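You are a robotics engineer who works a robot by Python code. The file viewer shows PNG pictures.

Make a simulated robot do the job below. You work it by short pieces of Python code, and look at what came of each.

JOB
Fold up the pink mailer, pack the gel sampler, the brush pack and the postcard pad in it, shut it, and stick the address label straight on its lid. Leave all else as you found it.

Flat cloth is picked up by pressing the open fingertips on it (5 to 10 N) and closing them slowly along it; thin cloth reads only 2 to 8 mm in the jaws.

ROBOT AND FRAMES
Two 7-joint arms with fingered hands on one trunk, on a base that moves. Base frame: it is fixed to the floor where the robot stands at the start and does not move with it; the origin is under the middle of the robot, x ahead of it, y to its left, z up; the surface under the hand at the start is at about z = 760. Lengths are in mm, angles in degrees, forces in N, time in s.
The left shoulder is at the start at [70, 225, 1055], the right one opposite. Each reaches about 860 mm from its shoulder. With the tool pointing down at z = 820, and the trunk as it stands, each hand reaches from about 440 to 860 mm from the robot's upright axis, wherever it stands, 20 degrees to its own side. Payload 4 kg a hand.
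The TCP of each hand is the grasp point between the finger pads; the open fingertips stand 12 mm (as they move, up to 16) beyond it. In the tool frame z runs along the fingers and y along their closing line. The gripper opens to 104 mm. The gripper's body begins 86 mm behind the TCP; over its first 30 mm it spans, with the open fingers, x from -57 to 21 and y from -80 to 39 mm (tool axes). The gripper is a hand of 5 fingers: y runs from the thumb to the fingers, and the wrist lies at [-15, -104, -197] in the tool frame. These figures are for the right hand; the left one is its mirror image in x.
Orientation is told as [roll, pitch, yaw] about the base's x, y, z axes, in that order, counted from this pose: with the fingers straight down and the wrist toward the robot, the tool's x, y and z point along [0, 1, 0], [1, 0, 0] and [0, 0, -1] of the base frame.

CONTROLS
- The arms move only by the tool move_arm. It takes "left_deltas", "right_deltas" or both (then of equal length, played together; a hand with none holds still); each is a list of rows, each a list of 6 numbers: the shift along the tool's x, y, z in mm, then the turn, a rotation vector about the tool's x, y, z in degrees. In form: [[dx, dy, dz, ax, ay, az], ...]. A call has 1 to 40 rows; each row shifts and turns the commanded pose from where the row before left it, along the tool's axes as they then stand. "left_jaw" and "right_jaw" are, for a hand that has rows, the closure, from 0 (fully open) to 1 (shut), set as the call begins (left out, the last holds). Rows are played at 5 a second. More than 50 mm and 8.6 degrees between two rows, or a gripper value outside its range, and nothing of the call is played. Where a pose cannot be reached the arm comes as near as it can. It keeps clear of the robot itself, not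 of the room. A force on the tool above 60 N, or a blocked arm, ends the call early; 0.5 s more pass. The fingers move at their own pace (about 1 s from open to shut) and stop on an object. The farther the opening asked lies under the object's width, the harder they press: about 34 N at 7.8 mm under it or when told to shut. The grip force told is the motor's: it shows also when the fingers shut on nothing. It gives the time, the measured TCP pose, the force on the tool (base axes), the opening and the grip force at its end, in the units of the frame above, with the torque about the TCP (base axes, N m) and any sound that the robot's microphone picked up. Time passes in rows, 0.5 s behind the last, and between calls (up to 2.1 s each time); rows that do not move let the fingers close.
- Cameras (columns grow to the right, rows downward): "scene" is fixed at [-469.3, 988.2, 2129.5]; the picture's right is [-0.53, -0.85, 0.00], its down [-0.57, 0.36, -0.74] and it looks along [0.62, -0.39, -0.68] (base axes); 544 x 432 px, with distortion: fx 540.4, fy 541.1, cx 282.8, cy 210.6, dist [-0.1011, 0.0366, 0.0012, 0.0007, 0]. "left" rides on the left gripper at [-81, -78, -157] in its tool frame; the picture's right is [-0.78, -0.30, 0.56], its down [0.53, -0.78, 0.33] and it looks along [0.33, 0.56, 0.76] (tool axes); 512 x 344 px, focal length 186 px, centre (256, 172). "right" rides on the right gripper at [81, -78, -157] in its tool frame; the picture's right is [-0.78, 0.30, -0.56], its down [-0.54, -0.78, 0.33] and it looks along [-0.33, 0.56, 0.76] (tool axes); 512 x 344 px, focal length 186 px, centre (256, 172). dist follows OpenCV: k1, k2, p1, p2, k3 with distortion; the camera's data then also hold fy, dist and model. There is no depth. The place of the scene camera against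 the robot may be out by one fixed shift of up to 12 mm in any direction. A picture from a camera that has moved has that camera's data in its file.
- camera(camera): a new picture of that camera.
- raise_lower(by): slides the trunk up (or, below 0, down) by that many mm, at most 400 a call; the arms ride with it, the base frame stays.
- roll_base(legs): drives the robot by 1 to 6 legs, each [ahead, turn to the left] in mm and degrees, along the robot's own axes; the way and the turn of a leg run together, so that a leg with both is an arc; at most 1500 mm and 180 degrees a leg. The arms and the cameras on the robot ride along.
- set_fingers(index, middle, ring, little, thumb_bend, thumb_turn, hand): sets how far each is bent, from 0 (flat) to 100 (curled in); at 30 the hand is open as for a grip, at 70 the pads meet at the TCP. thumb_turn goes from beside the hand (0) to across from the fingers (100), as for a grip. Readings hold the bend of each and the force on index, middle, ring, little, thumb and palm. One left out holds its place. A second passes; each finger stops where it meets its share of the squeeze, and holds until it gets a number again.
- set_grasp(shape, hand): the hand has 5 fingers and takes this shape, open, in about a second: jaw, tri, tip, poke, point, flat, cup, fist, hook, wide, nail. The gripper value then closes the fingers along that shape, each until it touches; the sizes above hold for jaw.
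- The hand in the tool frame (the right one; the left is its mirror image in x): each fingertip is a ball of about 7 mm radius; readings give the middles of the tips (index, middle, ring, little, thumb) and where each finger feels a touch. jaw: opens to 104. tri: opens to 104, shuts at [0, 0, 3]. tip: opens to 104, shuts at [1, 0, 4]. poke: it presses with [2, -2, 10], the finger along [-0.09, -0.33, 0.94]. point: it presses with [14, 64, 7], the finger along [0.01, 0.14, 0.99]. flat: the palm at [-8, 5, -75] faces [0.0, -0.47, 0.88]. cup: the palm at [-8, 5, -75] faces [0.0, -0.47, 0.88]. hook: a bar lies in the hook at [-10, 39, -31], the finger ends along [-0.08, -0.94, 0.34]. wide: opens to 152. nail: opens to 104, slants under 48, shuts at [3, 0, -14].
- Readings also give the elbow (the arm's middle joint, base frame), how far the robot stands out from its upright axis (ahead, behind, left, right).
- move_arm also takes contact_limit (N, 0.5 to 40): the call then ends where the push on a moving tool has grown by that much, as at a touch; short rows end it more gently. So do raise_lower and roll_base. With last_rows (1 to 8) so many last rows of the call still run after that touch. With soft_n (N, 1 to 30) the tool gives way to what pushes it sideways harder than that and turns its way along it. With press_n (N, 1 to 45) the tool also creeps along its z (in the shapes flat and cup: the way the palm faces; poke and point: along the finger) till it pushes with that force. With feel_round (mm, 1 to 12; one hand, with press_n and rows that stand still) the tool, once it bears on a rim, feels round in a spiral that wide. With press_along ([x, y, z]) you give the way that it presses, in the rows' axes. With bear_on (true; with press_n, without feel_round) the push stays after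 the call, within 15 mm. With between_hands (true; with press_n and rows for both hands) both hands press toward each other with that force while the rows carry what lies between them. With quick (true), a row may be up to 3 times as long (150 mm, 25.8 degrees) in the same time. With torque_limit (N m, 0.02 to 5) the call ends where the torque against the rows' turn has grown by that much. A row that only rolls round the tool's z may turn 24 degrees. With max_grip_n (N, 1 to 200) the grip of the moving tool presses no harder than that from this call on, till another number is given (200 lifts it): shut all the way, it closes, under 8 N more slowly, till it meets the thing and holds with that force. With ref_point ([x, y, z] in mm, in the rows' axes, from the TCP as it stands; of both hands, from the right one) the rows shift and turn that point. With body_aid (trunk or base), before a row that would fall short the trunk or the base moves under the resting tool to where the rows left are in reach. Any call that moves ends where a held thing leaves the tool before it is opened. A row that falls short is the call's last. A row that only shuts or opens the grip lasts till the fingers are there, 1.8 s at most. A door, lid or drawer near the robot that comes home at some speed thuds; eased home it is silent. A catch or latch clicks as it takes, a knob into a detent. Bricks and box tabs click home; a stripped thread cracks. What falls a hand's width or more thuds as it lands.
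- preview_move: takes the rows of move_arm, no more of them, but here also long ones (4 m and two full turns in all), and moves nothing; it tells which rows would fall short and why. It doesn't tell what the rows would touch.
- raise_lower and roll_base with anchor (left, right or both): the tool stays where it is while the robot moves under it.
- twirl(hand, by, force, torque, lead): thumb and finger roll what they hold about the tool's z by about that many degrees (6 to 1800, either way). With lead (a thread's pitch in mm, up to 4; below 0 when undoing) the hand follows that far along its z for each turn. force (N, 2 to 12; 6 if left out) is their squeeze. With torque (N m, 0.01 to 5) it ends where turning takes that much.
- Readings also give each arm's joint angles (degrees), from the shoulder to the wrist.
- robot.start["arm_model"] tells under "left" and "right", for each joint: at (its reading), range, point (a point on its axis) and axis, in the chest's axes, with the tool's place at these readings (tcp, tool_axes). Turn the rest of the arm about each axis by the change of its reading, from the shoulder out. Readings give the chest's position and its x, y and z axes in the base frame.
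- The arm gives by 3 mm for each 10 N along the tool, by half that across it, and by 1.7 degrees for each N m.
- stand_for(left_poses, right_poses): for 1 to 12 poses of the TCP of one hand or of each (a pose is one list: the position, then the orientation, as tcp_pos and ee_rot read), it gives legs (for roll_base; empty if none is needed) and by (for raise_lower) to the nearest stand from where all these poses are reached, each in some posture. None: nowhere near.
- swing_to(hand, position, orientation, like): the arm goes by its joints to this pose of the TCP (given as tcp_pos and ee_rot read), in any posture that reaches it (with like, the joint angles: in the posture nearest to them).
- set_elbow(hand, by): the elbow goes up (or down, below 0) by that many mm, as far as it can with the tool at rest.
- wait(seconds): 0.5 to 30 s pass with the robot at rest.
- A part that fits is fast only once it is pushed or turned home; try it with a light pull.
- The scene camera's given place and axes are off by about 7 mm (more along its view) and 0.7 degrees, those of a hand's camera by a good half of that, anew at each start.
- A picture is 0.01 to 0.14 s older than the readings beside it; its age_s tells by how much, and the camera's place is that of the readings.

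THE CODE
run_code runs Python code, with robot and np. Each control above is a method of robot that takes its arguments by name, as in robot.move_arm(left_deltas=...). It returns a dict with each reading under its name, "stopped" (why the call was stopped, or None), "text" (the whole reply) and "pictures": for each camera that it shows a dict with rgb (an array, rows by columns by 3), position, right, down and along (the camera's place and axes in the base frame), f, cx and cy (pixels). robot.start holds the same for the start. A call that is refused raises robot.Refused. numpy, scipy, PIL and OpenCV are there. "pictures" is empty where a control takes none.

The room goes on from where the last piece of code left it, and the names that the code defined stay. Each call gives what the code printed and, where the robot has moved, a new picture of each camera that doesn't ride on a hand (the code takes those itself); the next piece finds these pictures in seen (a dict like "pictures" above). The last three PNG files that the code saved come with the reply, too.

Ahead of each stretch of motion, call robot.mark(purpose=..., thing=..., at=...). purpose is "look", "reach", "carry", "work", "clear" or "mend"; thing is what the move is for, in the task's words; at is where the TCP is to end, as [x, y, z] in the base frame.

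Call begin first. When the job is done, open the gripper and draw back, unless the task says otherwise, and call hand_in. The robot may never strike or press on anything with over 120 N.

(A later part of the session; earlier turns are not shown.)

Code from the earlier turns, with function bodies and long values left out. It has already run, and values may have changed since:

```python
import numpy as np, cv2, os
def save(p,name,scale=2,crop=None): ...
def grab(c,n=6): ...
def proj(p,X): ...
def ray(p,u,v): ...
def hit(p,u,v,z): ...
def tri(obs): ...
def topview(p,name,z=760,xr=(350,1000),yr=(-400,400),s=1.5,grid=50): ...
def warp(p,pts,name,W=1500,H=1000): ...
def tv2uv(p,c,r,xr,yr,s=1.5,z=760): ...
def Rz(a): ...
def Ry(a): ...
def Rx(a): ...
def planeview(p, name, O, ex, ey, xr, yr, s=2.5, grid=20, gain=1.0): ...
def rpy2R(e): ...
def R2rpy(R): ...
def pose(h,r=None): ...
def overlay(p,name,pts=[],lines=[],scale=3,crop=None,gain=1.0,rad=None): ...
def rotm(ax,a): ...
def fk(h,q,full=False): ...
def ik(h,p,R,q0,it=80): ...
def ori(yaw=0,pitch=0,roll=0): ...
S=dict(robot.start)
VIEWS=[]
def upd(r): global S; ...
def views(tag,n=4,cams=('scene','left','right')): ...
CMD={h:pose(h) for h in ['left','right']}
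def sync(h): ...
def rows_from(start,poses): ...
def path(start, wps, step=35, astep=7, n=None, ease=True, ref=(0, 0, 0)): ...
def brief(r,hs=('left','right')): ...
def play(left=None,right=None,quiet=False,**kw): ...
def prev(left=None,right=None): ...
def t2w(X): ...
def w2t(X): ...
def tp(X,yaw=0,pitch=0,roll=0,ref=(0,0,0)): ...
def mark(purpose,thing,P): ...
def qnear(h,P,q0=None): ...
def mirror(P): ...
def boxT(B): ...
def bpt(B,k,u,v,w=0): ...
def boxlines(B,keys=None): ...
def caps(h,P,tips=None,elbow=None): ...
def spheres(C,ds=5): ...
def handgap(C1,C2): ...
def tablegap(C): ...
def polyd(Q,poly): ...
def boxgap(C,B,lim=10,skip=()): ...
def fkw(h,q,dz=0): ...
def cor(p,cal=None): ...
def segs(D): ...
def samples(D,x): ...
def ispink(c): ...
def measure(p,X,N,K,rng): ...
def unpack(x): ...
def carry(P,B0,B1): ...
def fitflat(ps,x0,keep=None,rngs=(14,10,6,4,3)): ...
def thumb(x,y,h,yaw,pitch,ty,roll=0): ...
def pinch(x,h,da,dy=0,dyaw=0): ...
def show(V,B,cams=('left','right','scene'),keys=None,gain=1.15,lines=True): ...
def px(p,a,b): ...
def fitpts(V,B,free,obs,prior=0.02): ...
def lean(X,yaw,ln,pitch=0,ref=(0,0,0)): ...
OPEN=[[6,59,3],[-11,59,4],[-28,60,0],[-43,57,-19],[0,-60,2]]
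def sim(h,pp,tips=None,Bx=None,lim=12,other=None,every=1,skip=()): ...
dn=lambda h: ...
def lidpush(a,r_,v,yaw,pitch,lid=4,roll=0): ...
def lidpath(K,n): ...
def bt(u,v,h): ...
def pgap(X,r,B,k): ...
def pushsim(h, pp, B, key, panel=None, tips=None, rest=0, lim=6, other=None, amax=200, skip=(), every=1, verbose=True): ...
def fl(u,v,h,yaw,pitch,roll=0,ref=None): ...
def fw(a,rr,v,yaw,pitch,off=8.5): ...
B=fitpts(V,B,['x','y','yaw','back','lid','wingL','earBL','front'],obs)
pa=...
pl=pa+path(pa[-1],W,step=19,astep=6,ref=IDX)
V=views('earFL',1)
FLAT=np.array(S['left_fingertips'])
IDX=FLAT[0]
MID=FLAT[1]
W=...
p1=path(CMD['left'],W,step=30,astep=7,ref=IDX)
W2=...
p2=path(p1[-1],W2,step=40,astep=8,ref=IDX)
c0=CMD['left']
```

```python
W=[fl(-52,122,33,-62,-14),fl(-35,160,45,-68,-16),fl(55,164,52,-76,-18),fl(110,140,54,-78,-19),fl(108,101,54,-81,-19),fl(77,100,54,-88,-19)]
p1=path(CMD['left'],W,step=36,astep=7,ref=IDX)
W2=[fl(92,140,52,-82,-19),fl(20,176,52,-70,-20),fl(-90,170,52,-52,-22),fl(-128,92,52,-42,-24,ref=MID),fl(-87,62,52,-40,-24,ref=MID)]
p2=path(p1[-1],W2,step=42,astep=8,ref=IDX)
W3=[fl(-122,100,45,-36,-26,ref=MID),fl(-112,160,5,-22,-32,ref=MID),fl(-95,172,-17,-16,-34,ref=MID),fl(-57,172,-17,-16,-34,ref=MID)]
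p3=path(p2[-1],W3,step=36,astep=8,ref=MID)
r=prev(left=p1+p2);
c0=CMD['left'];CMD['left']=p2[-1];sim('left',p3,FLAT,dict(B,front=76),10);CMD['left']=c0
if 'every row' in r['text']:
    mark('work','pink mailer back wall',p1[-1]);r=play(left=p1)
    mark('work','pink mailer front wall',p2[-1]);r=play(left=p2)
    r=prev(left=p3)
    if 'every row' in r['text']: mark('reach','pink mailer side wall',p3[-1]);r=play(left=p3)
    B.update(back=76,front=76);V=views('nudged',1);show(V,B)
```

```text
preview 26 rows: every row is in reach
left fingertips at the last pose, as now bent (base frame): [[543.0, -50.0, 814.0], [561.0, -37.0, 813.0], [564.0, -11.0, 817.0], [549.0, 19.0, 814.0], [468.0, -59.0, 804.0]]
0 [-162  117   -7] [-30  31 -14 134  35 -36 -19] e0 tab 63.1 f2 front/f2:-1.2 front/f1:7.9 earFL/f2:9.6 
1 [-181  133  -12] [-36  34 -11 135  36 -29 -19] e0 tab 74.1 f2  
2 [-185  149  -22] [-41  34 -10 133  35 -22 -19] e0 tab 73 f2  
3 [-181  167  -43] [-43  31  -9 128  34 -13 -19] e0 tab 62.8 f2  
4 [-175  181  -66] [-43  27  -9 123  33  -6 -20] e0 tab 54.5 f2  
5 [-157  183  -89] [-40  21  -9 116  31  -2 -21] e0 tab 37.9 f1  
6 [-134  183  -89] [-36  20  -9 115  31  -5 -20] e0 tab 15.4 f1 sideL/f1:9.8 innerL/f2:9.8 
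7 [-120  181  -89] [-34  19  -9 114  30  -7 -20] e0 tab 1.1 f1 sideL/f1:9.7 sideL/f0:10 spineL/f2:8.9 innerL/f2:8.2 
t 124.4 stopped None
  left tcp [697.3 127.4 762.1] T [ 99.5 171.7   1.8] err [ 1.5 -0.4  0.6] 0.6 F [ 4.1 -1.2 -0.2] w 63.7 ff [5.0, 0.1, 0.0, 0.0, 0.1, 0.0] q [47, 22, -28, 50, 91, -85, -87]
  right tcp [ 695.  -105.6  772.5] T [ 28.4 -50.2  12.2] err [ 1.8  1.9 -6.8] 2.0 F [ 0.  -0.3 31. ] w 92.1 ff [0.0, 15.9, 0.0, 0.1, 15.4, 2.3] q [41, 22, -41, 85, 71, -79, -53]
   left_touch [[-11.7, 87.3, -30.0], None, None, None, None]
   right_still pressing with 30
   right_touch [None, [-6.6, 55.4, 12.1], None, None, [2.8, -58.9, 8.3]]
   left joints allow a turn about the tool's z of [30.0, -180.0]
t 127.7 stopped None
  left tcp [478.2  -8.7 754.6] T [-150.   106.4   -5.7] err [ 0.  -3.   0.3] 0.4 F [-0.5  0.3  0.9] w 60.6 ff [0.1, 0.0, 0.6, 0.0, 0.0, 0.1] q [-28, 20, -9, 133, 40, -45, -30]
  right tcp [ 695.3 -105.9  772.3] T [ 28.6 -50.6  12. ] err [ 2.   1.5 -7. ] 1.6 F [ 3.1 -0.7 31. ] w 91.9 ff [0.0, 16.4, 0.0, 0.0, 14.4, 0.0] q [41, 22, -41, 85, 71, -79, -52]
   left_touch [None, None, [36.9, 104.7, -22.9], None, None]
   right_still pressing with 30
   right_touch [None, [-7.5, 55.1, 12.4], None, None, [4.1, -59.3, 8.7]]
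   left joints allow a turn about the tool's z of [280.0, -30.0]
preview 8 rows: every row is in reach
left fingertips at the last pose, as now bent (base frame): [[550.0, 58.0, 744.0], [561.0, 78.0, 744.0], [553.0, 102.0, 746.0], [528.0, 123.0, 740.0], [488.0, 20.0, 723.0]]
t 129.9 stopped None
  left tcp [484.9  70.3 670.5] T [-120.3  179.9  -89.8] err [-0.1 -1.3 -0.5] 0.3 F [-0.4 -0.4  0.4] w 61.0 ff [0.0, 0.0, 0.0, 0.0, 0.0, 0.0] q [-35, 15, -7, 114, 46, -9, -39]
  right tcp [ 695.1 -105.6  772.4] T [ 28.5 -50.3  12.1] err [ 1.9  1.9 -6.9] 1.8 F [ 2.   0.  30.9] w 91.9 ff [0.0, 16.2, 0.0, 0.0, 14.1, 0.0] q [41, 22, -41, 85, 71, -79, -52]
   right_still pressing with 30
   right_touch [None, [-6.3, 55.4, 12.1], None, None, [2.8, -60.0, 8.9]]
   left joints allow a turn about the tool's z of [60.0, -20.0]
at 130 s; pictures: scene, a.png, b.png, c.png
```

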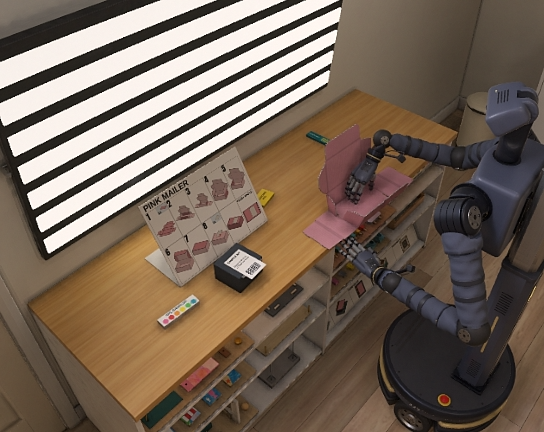

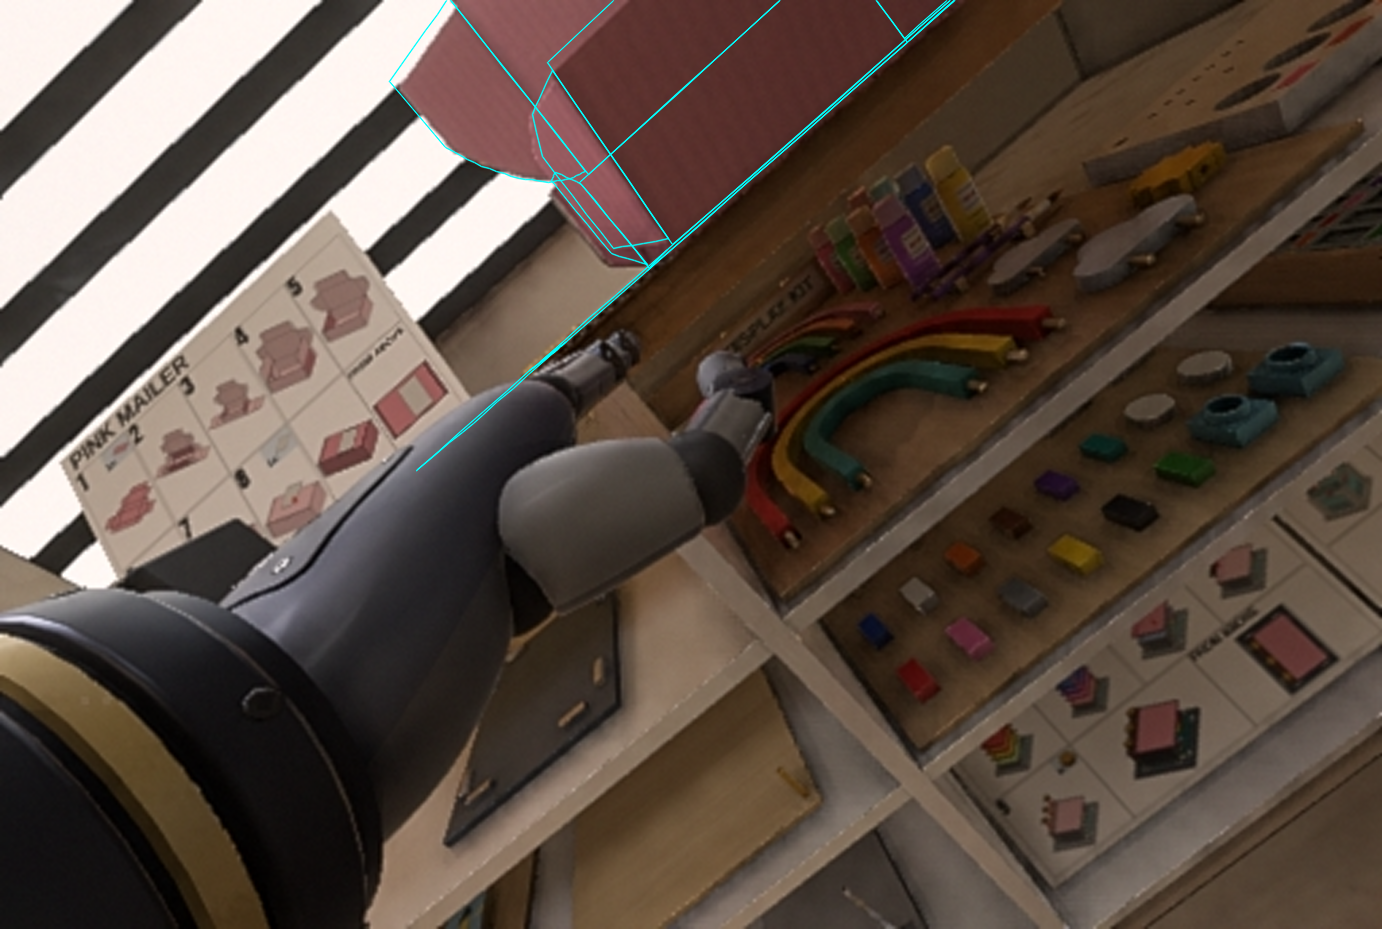

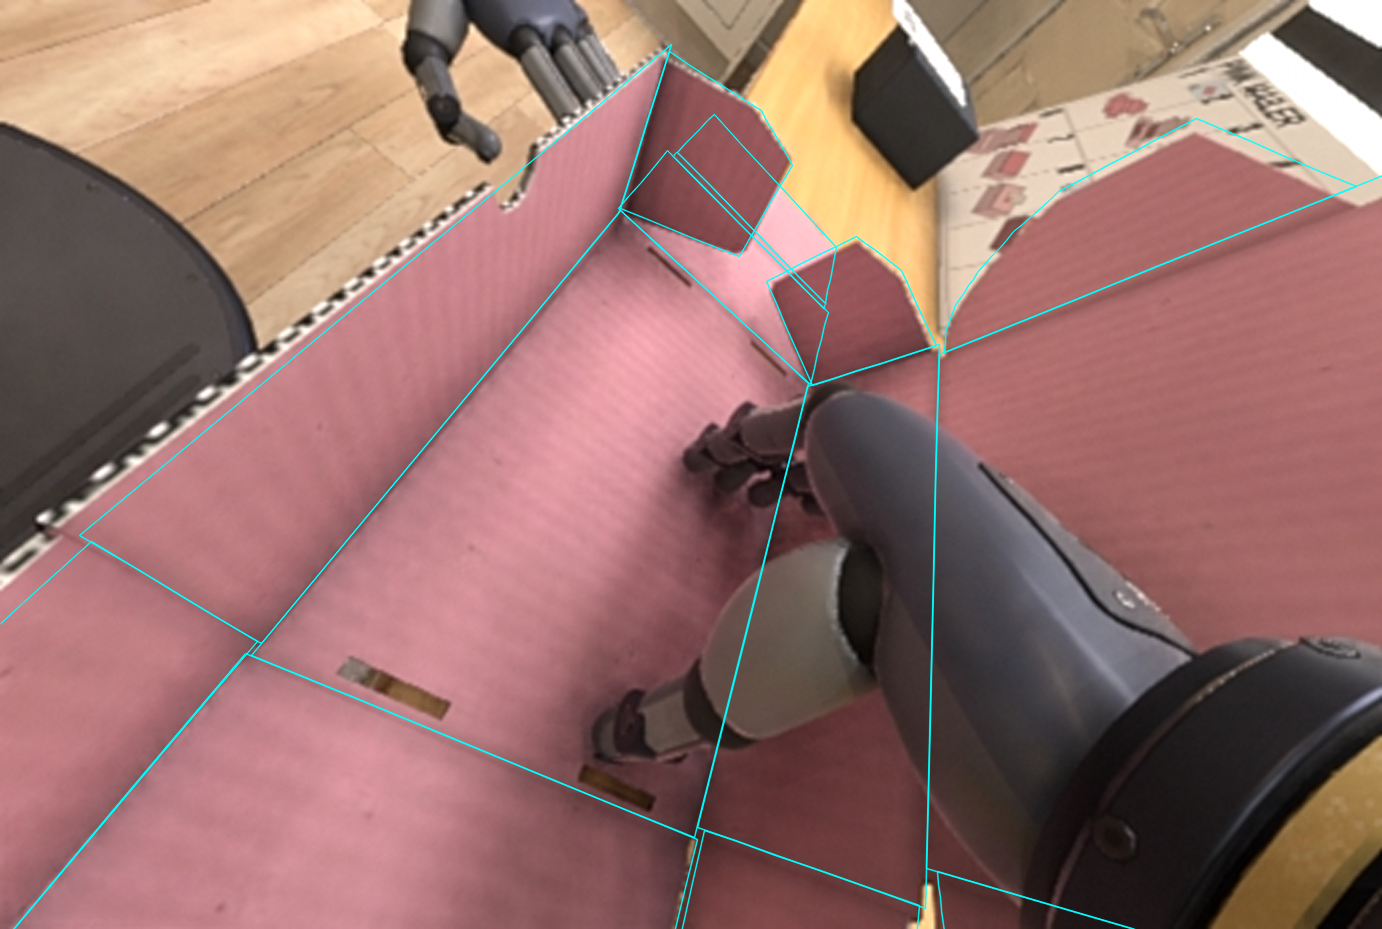

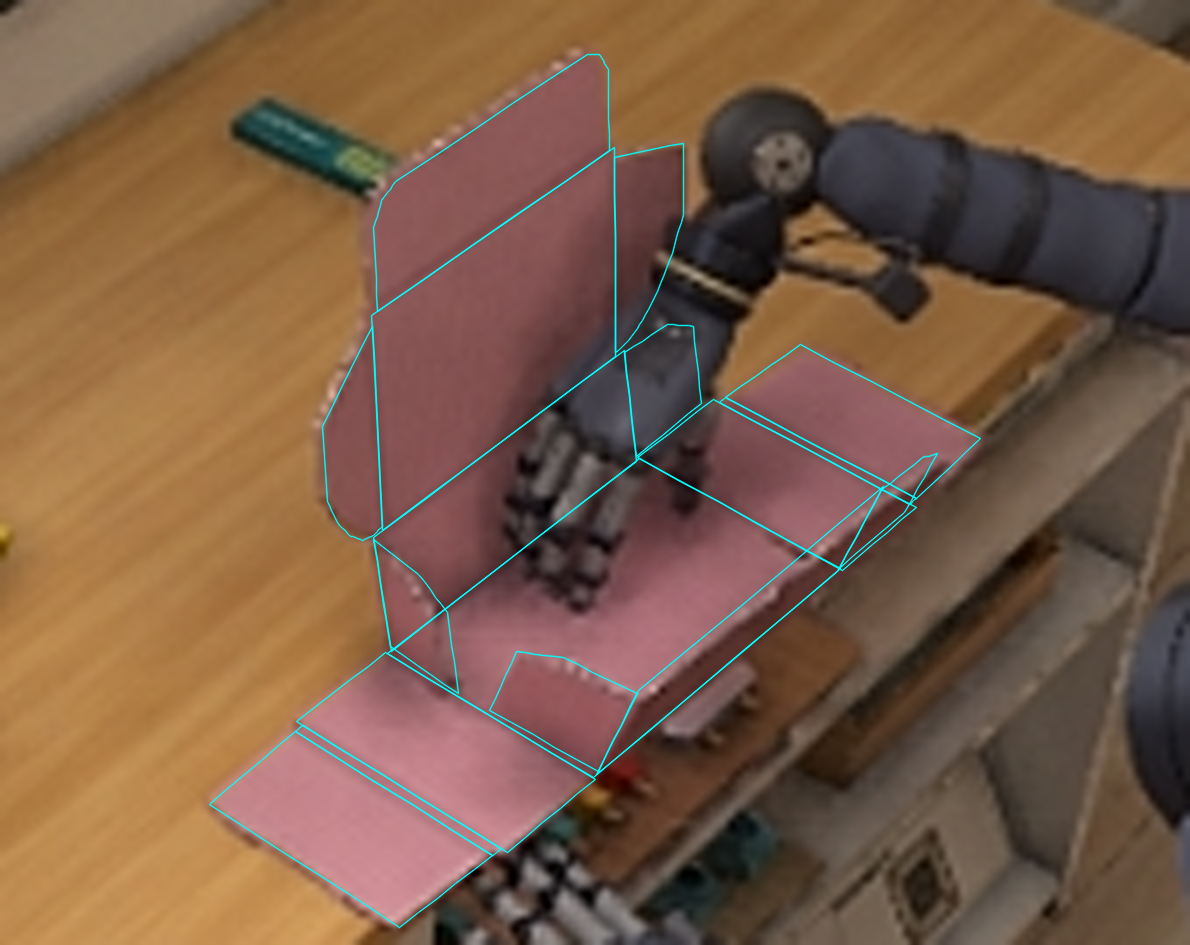

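```python
V=VIEWS[-1]
V=views('pre_sideL',1); show(V,B)
```

```text
at 130 s; pictures: a.png, b.png, c.png
```

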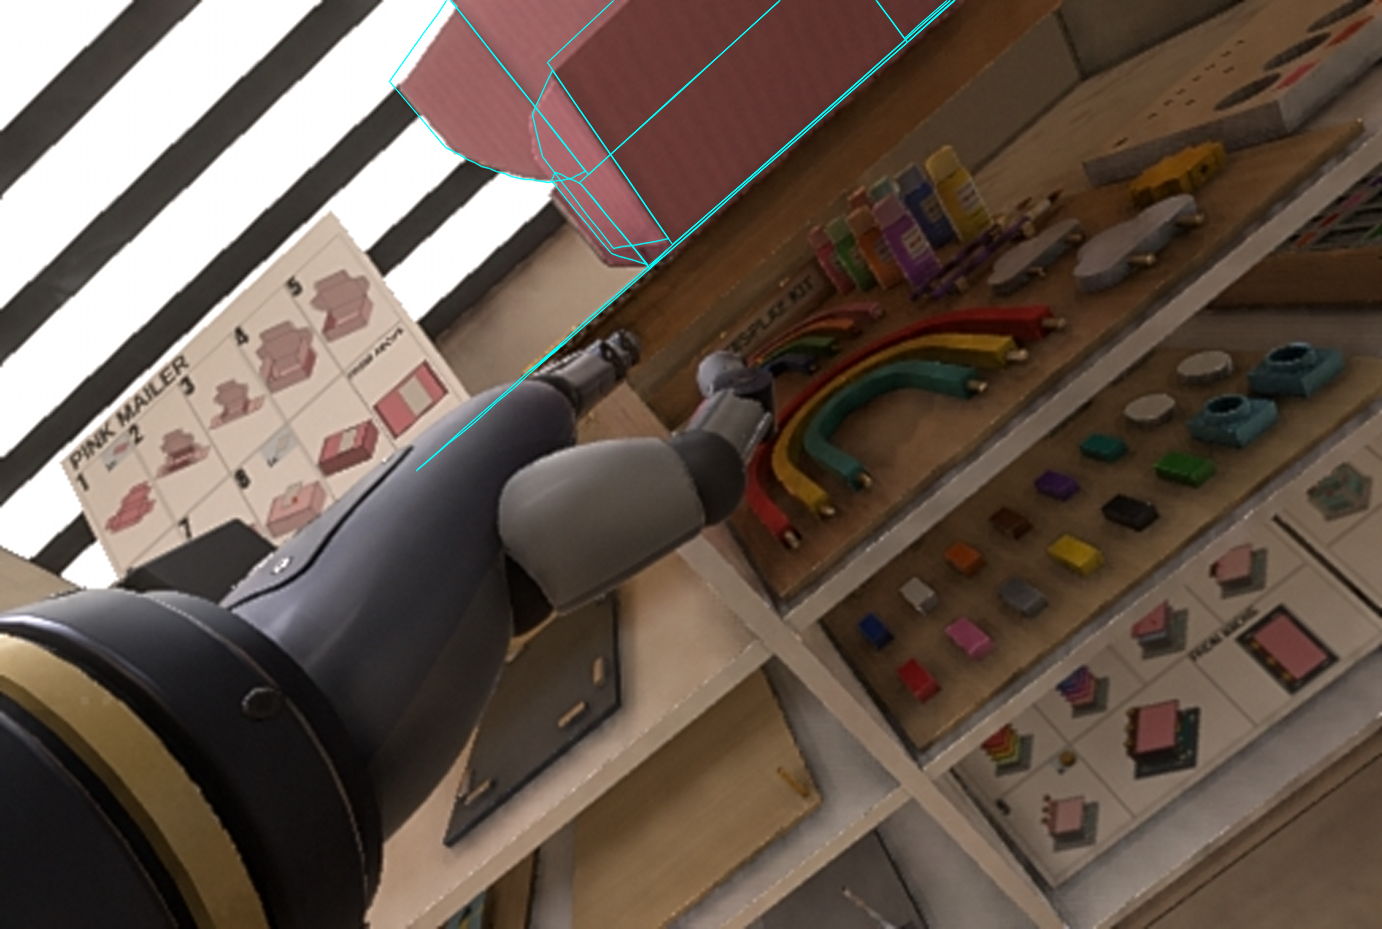

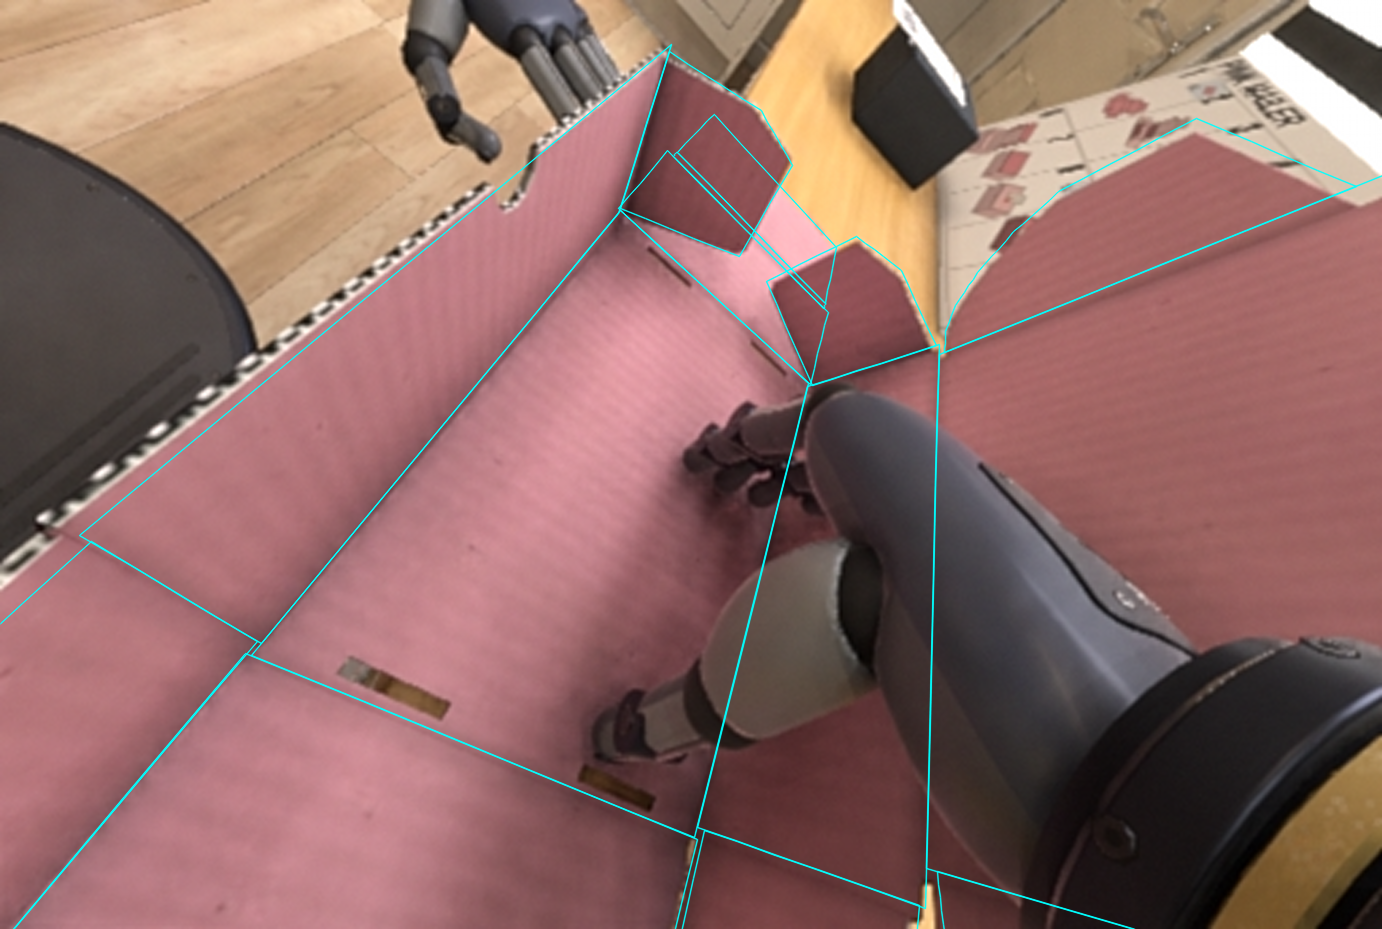

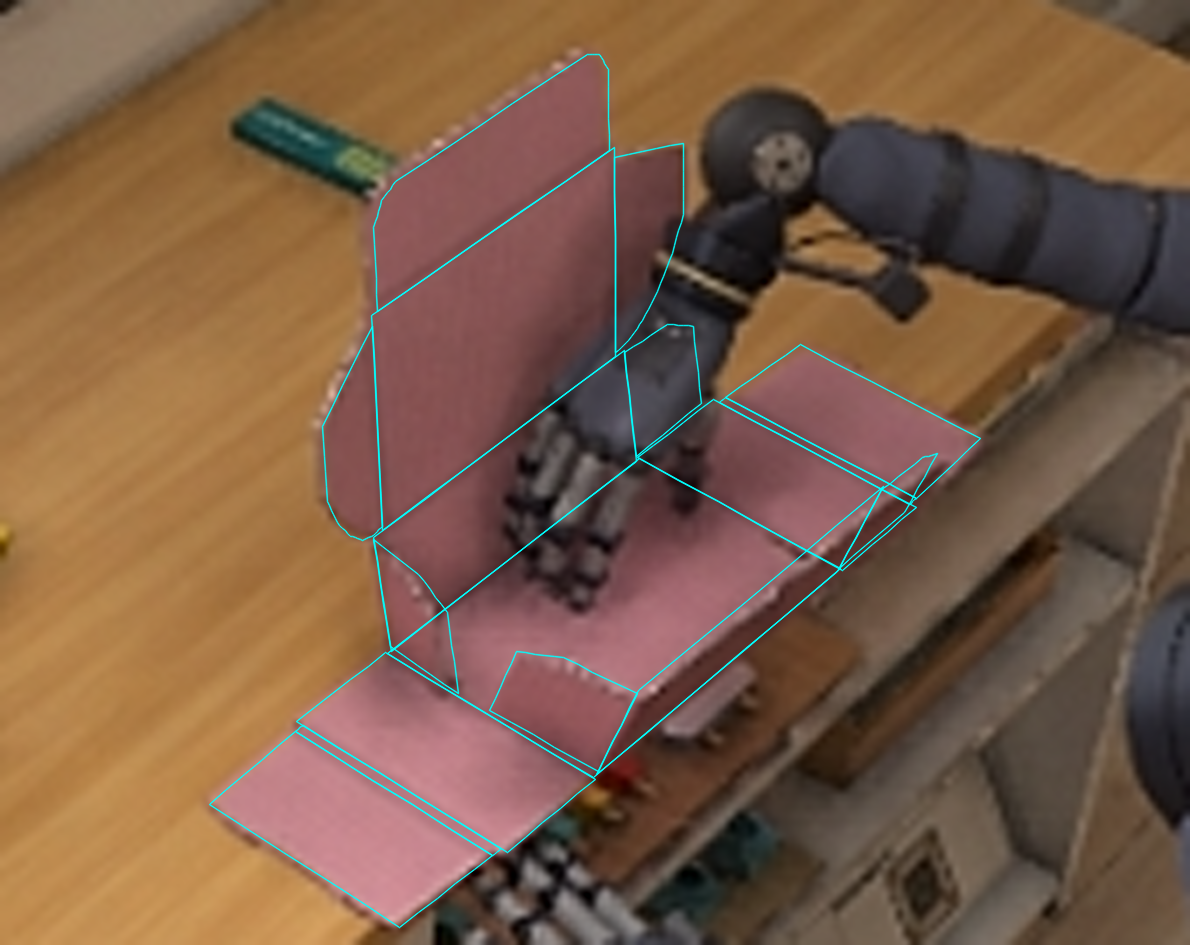

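```python
def pushsim2(h,pp,B,key,panels,tips=None,rest=0,lim=6,other=None,amax=200,skip=(),every=1):
    a=B.get(key,0);out=[];q=S[h+'_joint angles'];prevP=CMD[h]
    def g(X,r,a):
        return min([pgap(X,r,dict(B,**{key:a}),k)+(k,) for k in panels],key=lambda t:t[0])
    for i,P in enumerate(pp):
        C_=np.array(S['chest axes']).T;c=np.array(S['chest position']);q,e1,e2,el=ik(h,C_.T@(P[0]-c),C_.T@P[1],q,it=16)
        for Pi in path(prevP,[P],n=4,ease=False):
            X,r,n=spheres(caps(h,Pi,tips),4)
            while a>rest and g(X,r,a-1)[0]>0: a-=1
            while a<amax and g(X,r,a)[0]<0: a+=1
        prevP=P;Bk=dict(B,**{key:a});out.append(Bk);C=caps(h,P,tips,c+C_@el);d,j,Y,k=g(X,r,a)
        if i%every==0 or i==len(pp)-1: print(i,key,round(a),n[j],k,np.round(Y[:2]).astype(int),'d%.0f'%d,'|',np.round(q).astype(int),'e%.0f'%(e1+e2),'tab %g %s'%tablegap(C),boxgap(C,Bk,lim,skip=tuple(panels)+tuple(skip)),('hands %g %s %s'%handgap(C,other)) if other else '')
    return out
B['front']=73;B['back']=75
oR=caps('right',pose('right'),None,S['right_elbow'])
W=[fl(-57.5,174,0,-16,-34,ref=MID),fl(-56,178,20,-19,-34,ref=MID),fl(-42,182,50,-34,-34,ref=MID),fl(-28,172,90,-58,-34,ref=MID),fl(-16,148,120,-76,-34,ref=MID),fl(-8,123,132,-86,-34,ref=MID)]
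pp=path(CMD['left'],W,step=14,astep=6,ref=MID)
out=pushsim2('left',pp,B,'sideL',['sideL','spineL','innerL'],FLAT,other=oR)
```

```text
0 sideL 0 f2 innerL [-59 198] d3 | [-35  16  -6 115  46 -10 -38] e0 tab 1.4 f1  hands 156.9 f0 f0
1 sideL 6 f0 sideL [-73 156] d0 | [-35  15  -5 117  45 -12 -37] e0 tab 1.6 f1  hands 157.1 f0 f0
2 sideL 21 f0 sideL [-73 159] d1 | [-36  17  -4 119  46 -14 -36] e0 tab 5.5 f1  hands 158.7 f0 f0
3 sideL 31 f0 sideL [-73 165] d0 | [-35  20  -4 121  47 -15 -35] e0 tab 14.7 f1  hands 161.4 f0 f0
4 sideL 37 f0 sideL [-71 172] d0 | [-34  29  -5 121  53 -14 -33] e0 tab 21.9 f3  hands 164.4 f0 f0
5 sideL 42 f0 sideL [-67 178] d1 | [-31  39  -8 120  59 -11 -33] e0 tab 26.8 f3  hands 166.4 f0 f0
6 sideL 46 f0 sideL [-63 185] d1 | [-27  50 -14 119  67  -5 -33] e0 tab 34.6 f3  hands 167.7 f0 f0
7 sideL 50 f0 spineL [-61 191] d1 | [-11  68 -36 117  73   8 -27] e0 tab 43.4 f3  hands 168.3 f0 f0p
8 sideL 53 f0 innerL [-59 198] d0 | [ 10  74 -57 115  55  13  -4] e0 tab 52.3 f3  hands 168.2 f0 f0p
9 sideL 57 f0 innerL [-56 204] d1 | [ 27  76 -73 112  35  16  18] e0 tab 61.4 f3  hands 166.3 f1 f1p
10 sideL 60 f0 innerL [-54 211] d1 | [ 40  76 -84 109  19  20  36] e0 tab 69.3 palm  hands 164 f1 f1p
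11 sideL 63 f0 innerL [-51 218] d1 | [ 48  75 -89 105   6  26  49] e0 tab 76.9 palm  hands 161.7 f1 f1p
12 sideL 66 f0 innerL [-47 224] d1 | [ 52  73 -90 102  -2  31  58] e0 tab 78.4 thenar  hands 158.5 f1 f1p
13 sideL 71 f1 innerL [-21 229] d1 | [ 55  71 -90  99  -9  37  64] e0 tab 80.1 thenar  hands 154.1 f1 f1p
14 sideL 76 f1 innerL [-18 233] d2 | [ 58  68 -89  95 -14  42  69] e0 tab 82.9 thenar  hands 149.2 f1 f1p
15 sideL 80 f1 innerL [-15 237] d2 | [ 59  65 -88  91 -17  48  72] e0 tab 86.2 thenar  hands 143.9 f1 f1p
16 sideL 84 f1 innerL [-12 240] d0 | [ 60  62 -87  88 -20  52  74] e0 tab 90.1 thenar  hands 137.6 f1 f1p
17 sideL 88 f1 innerL [ -9 242] d1 | [ 61  60 -86  85 -22  56  76] e0 tab 93.3 thenar  hands 131.9 f1 f1p
18 sideL 90 f1 innerL [ -8 243] d1 | [ 60  58 -85  83 -23  57  77] e0 tab 94.7 thenar  hands 128.8 f1 f1p
at 130 s; pictures: none, as the robot has not moved
```

```python
print([j['range'] for j in robot.start['arm_model']['left']['joints']] if 'joints' in robot.start['arm_model']['left'] else robot.start['arm_model']['left'])
r=prev(left=pp)
print({k:v for k,v in r.items() if k not in('text','pictures')})
print(OPEN)
```

```text
{'at': [18.76, 82.1, 17.5, 116.53, 82.89, -92.54, 23.94], 'range': [[-66.0, 170.0], [-23.0, 147.0], [-147.0, 147.0], [2.0, 144.0], [-164.0, 164.0], [-115.0, 115.0], [-172.0, 172.0]], 'point': [[69.8, 154.8, 0.1], [69.8, 224.8, 0.1], [74.2, 322.9, -12.8], [100.6, 552.5, -31.0], [178.2, 530.4, 30.0], [326.3, 444.9, 153.3], [359.4, 444.9, 109.4]], 'axis': [[0.0, -1.0, -0.0002], [0.9468, -0.0001, 0.3218], [-0.0442, -0.9905, 0.13], [0.5888, -0.131, -0.7976], [-0.7024, 0.4055, -0.585], [-0.324, -0.9139, -0.2444], [-0.602, -0.0001, 0.7985]], 'slides': [False, False, False, False, False, False, False], 'tcp': [430.8, 429.9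, -43.9], 'tool_axes': [[0.0, 1.0, 0.0001], [1.0, 0.0, 0.0002], [0.0002, 0.0001, -1.0]]}
preview 19 rows: every row is in reach
left fingertips at the last pose, as now bent (base frame): [[599.0, 46.0, 893.0], [621.0, 43.0, 893.0], [641.0, 59.0, 895.0], [652.0, 90.0, 888.0], [542.0, 92.0, 872.0]]
{'stopped': None, 'every row is in reach': '', 'left fingertips at the last pose, as now bent (base frame)': [[599.0, 46.0, 893.0], [621.0, 43.0, 893.0], [641.0, 59.0, 895.0], [652.0, 90.0, 888.0], [542.0, 92.0, 872.0]]}
[[6, 59, 3], [-11, 59, 4], [-28, 60, 0], [-43, 57, -19], [0, -60, 2]]
at 130 s; pictures: scene
```

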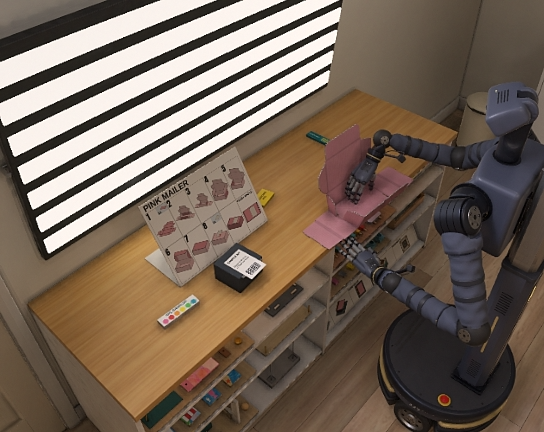

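```python
mark('work','pink mailer: left side wall up',pp[-1])
r=play(left=pp[:8])
V=views('sideL50',1);B['sideL']=50;show(V,B)
```

```text
t 132.0 stopped None
  left tcp [499.  111.1 743.7] T [-94.7 214.7 -16.6] err [-2.4 -1.5  0.3] 0.8 F [-4.  -0.  -2.5] w 58.4 ff [4.3, 1.5, 0.1, 0.0, 0.0, 0.0] q [-25, 52, -12, 118, 96, -12, -61]
  right tcp [ 696.6 -105.3  773.7] T [ 30.  -50.4  13.4] err [ 3.4  1.7 -5.6] 1.8 F [ 4.   1.7 28.7] w 91.8 ff [0.0, 13.8, 0.0, 0.1, 15.8, 0.1] q [41, 22, -41, 85, 70, -79, -52]
   left_touch [[-10.9, 97.2, -18.9], [4.9, 108.3, -14.1], None, None, None]
   right_still pressing with 30
   right_touch [None, [-8.4, 56.1, 12.3], None, None, [4.1, -59.0, 8.4]]
   left joints allow a turn about the tool's z of [270.0, 0.0]
at 132 s; pictures: scene, a.png, b.png, c.png
```

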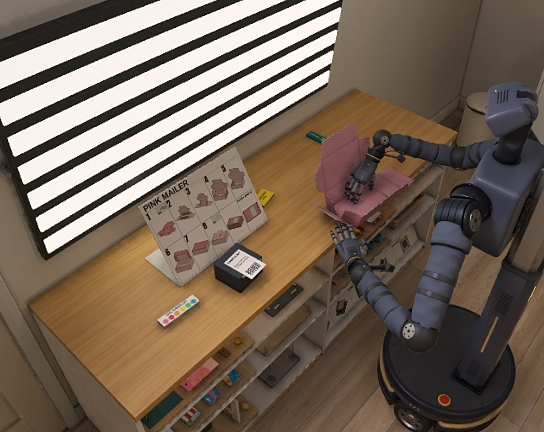

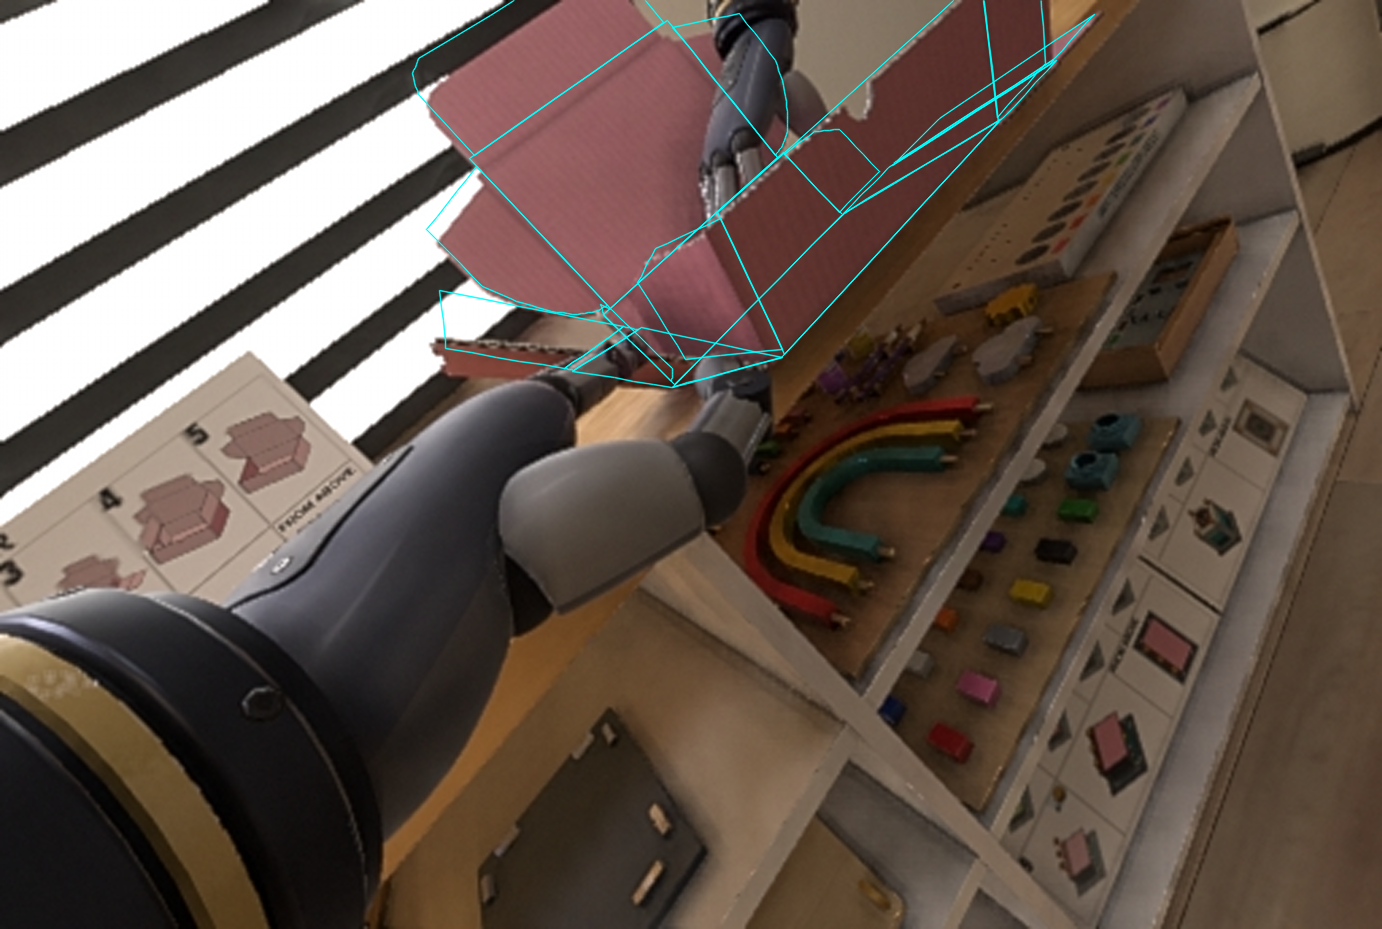

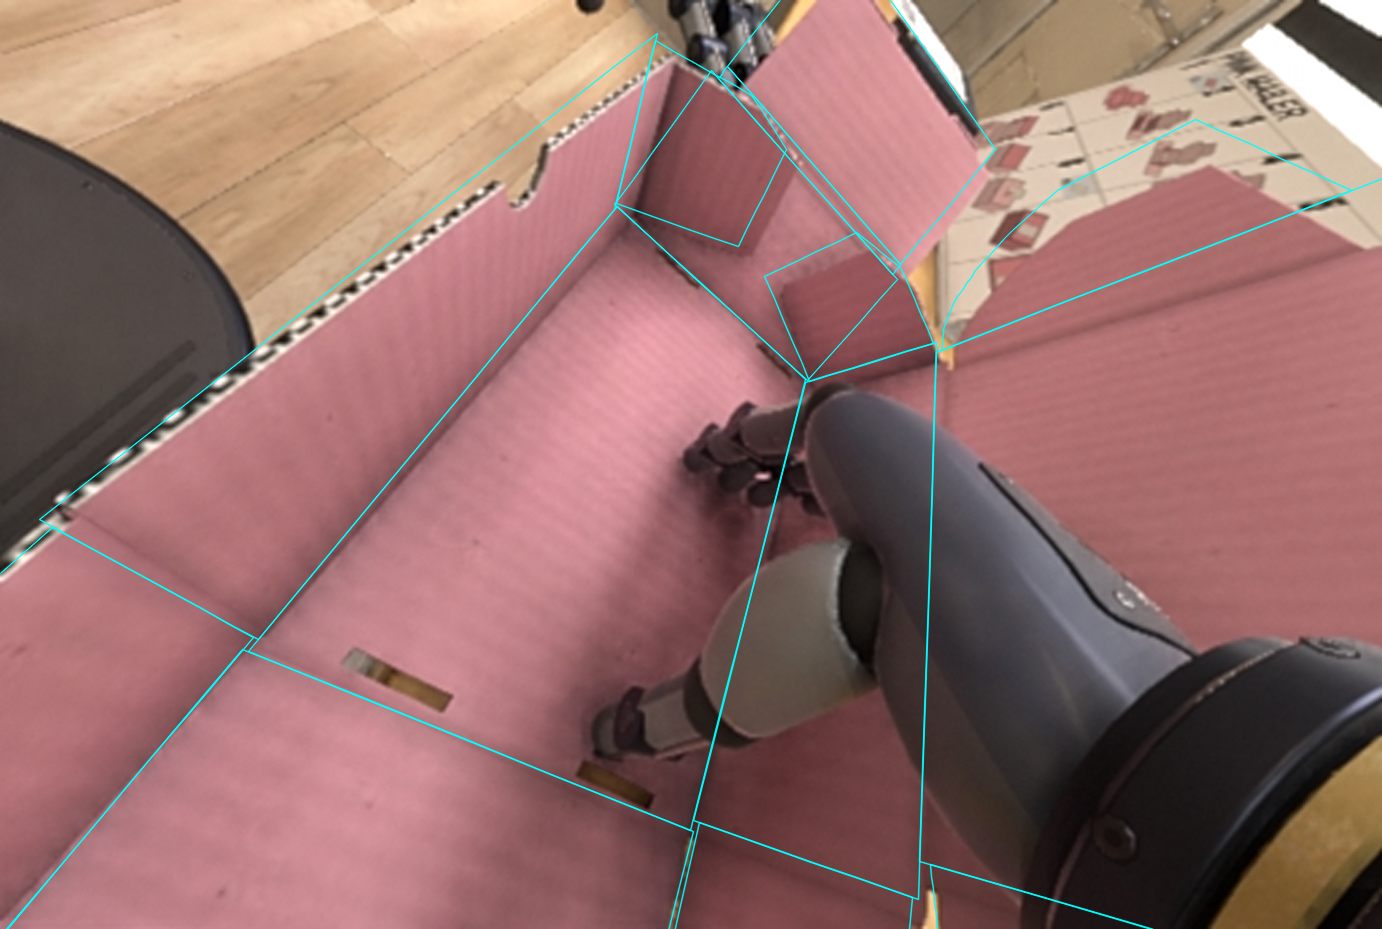

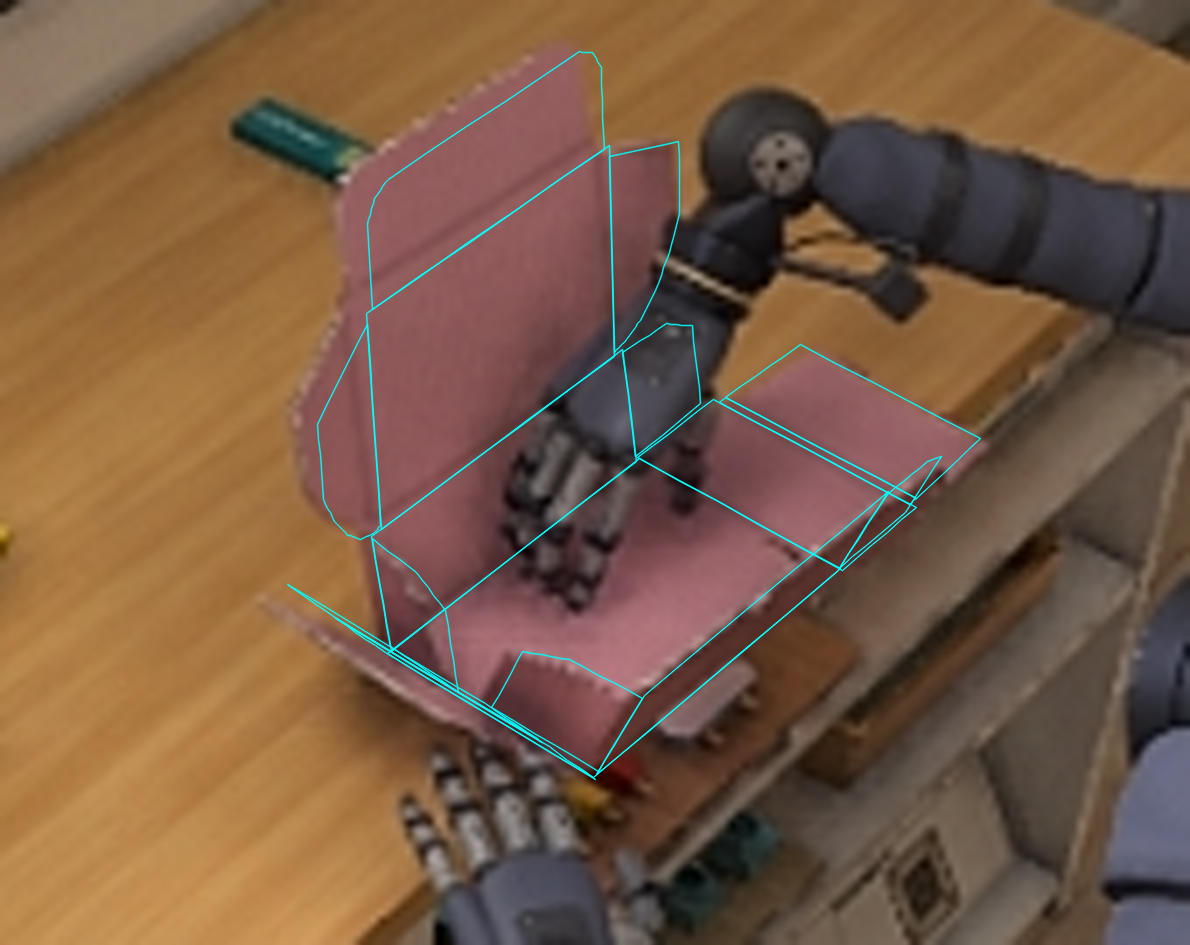

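```python
B=fitpts(V,B,['x','y','yaw','front','back','sideL'],[('right','base',-69,-112.7,248,650),('right','base',69,-112.7,694,833),('right','base',-69,112.7,629,218),('right','front',-142.4,109.8,674,57),('right','back',141.4,109.8,945,357),('left','front',-142.4,109.8,704,228),('left','base',-69,112.7,769,364),('left','innerL',-63,263.5,436,343),('scene','innerL',63,263.5,258,600),('scene','innerR',63,-263.5,810,358),('scene','innerR',-63,-263.5,988,451)])
from PIL import Image
def zoom(V,c,x0,y0,x1,y1,name,s=4,gain=1.4,lines=None):
    d=V[c]['disp'];a=np.array([x0,y0,x1,y1])/d[2]+[d[0],d[1],d[0],d[1]]
    overlay(cor(V[c]),name,lines=lines or [],scale=d[2]*s,crop=tuple(a.astype(int)),gain=gain)
zoom(V,'left',480,260,820,460,'a.png',4,1.8);zoom(V,'right',600,0,900,200,'b.png',4);zoom(V,'scene',330,640,680,880,'c.png',3.5)
print(S['left_fingertips'])
P=pose('left')
for t in S['left_fingertips']:
    X=P[0]+P[1]@np.array(t);T=boxT(B);print(np.round((X-T['sideL'][1])@T['sideL'][0],1))
```

```text
{'x': 10.1, 'y': -8.7, 'yaw': -3.9, 'front': 74.0, 'back': 74.8, 'sideL': 43.5} res [2.4, -1.1, -2.2, 3.4, 0.4, -0.6, 1.2, -2.3, 0.0, -0.0, 0.1, -2.0, 0.5, -1.0, 0.5, -0.1, -0.1, 0.1, -0.2, -1.8, -0.4, -1.3]
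[[-13.5, 94.4, -21.6], [9.1, 101.9, -13.2], [33.6, 98.5, -23.8], [54.7, 73.3, -32.0], [-49.1, 32.0, -40.6]]
[-73.9 186.3   1.2]
[-51.9 193.2  -9. ]
[-44.7 216.2 -20.9]
[-53.1 234.8 -48. ]
[-145.3  178.8  -18. ]
at 132 s; pictures: a.png, b.png, c.png
```

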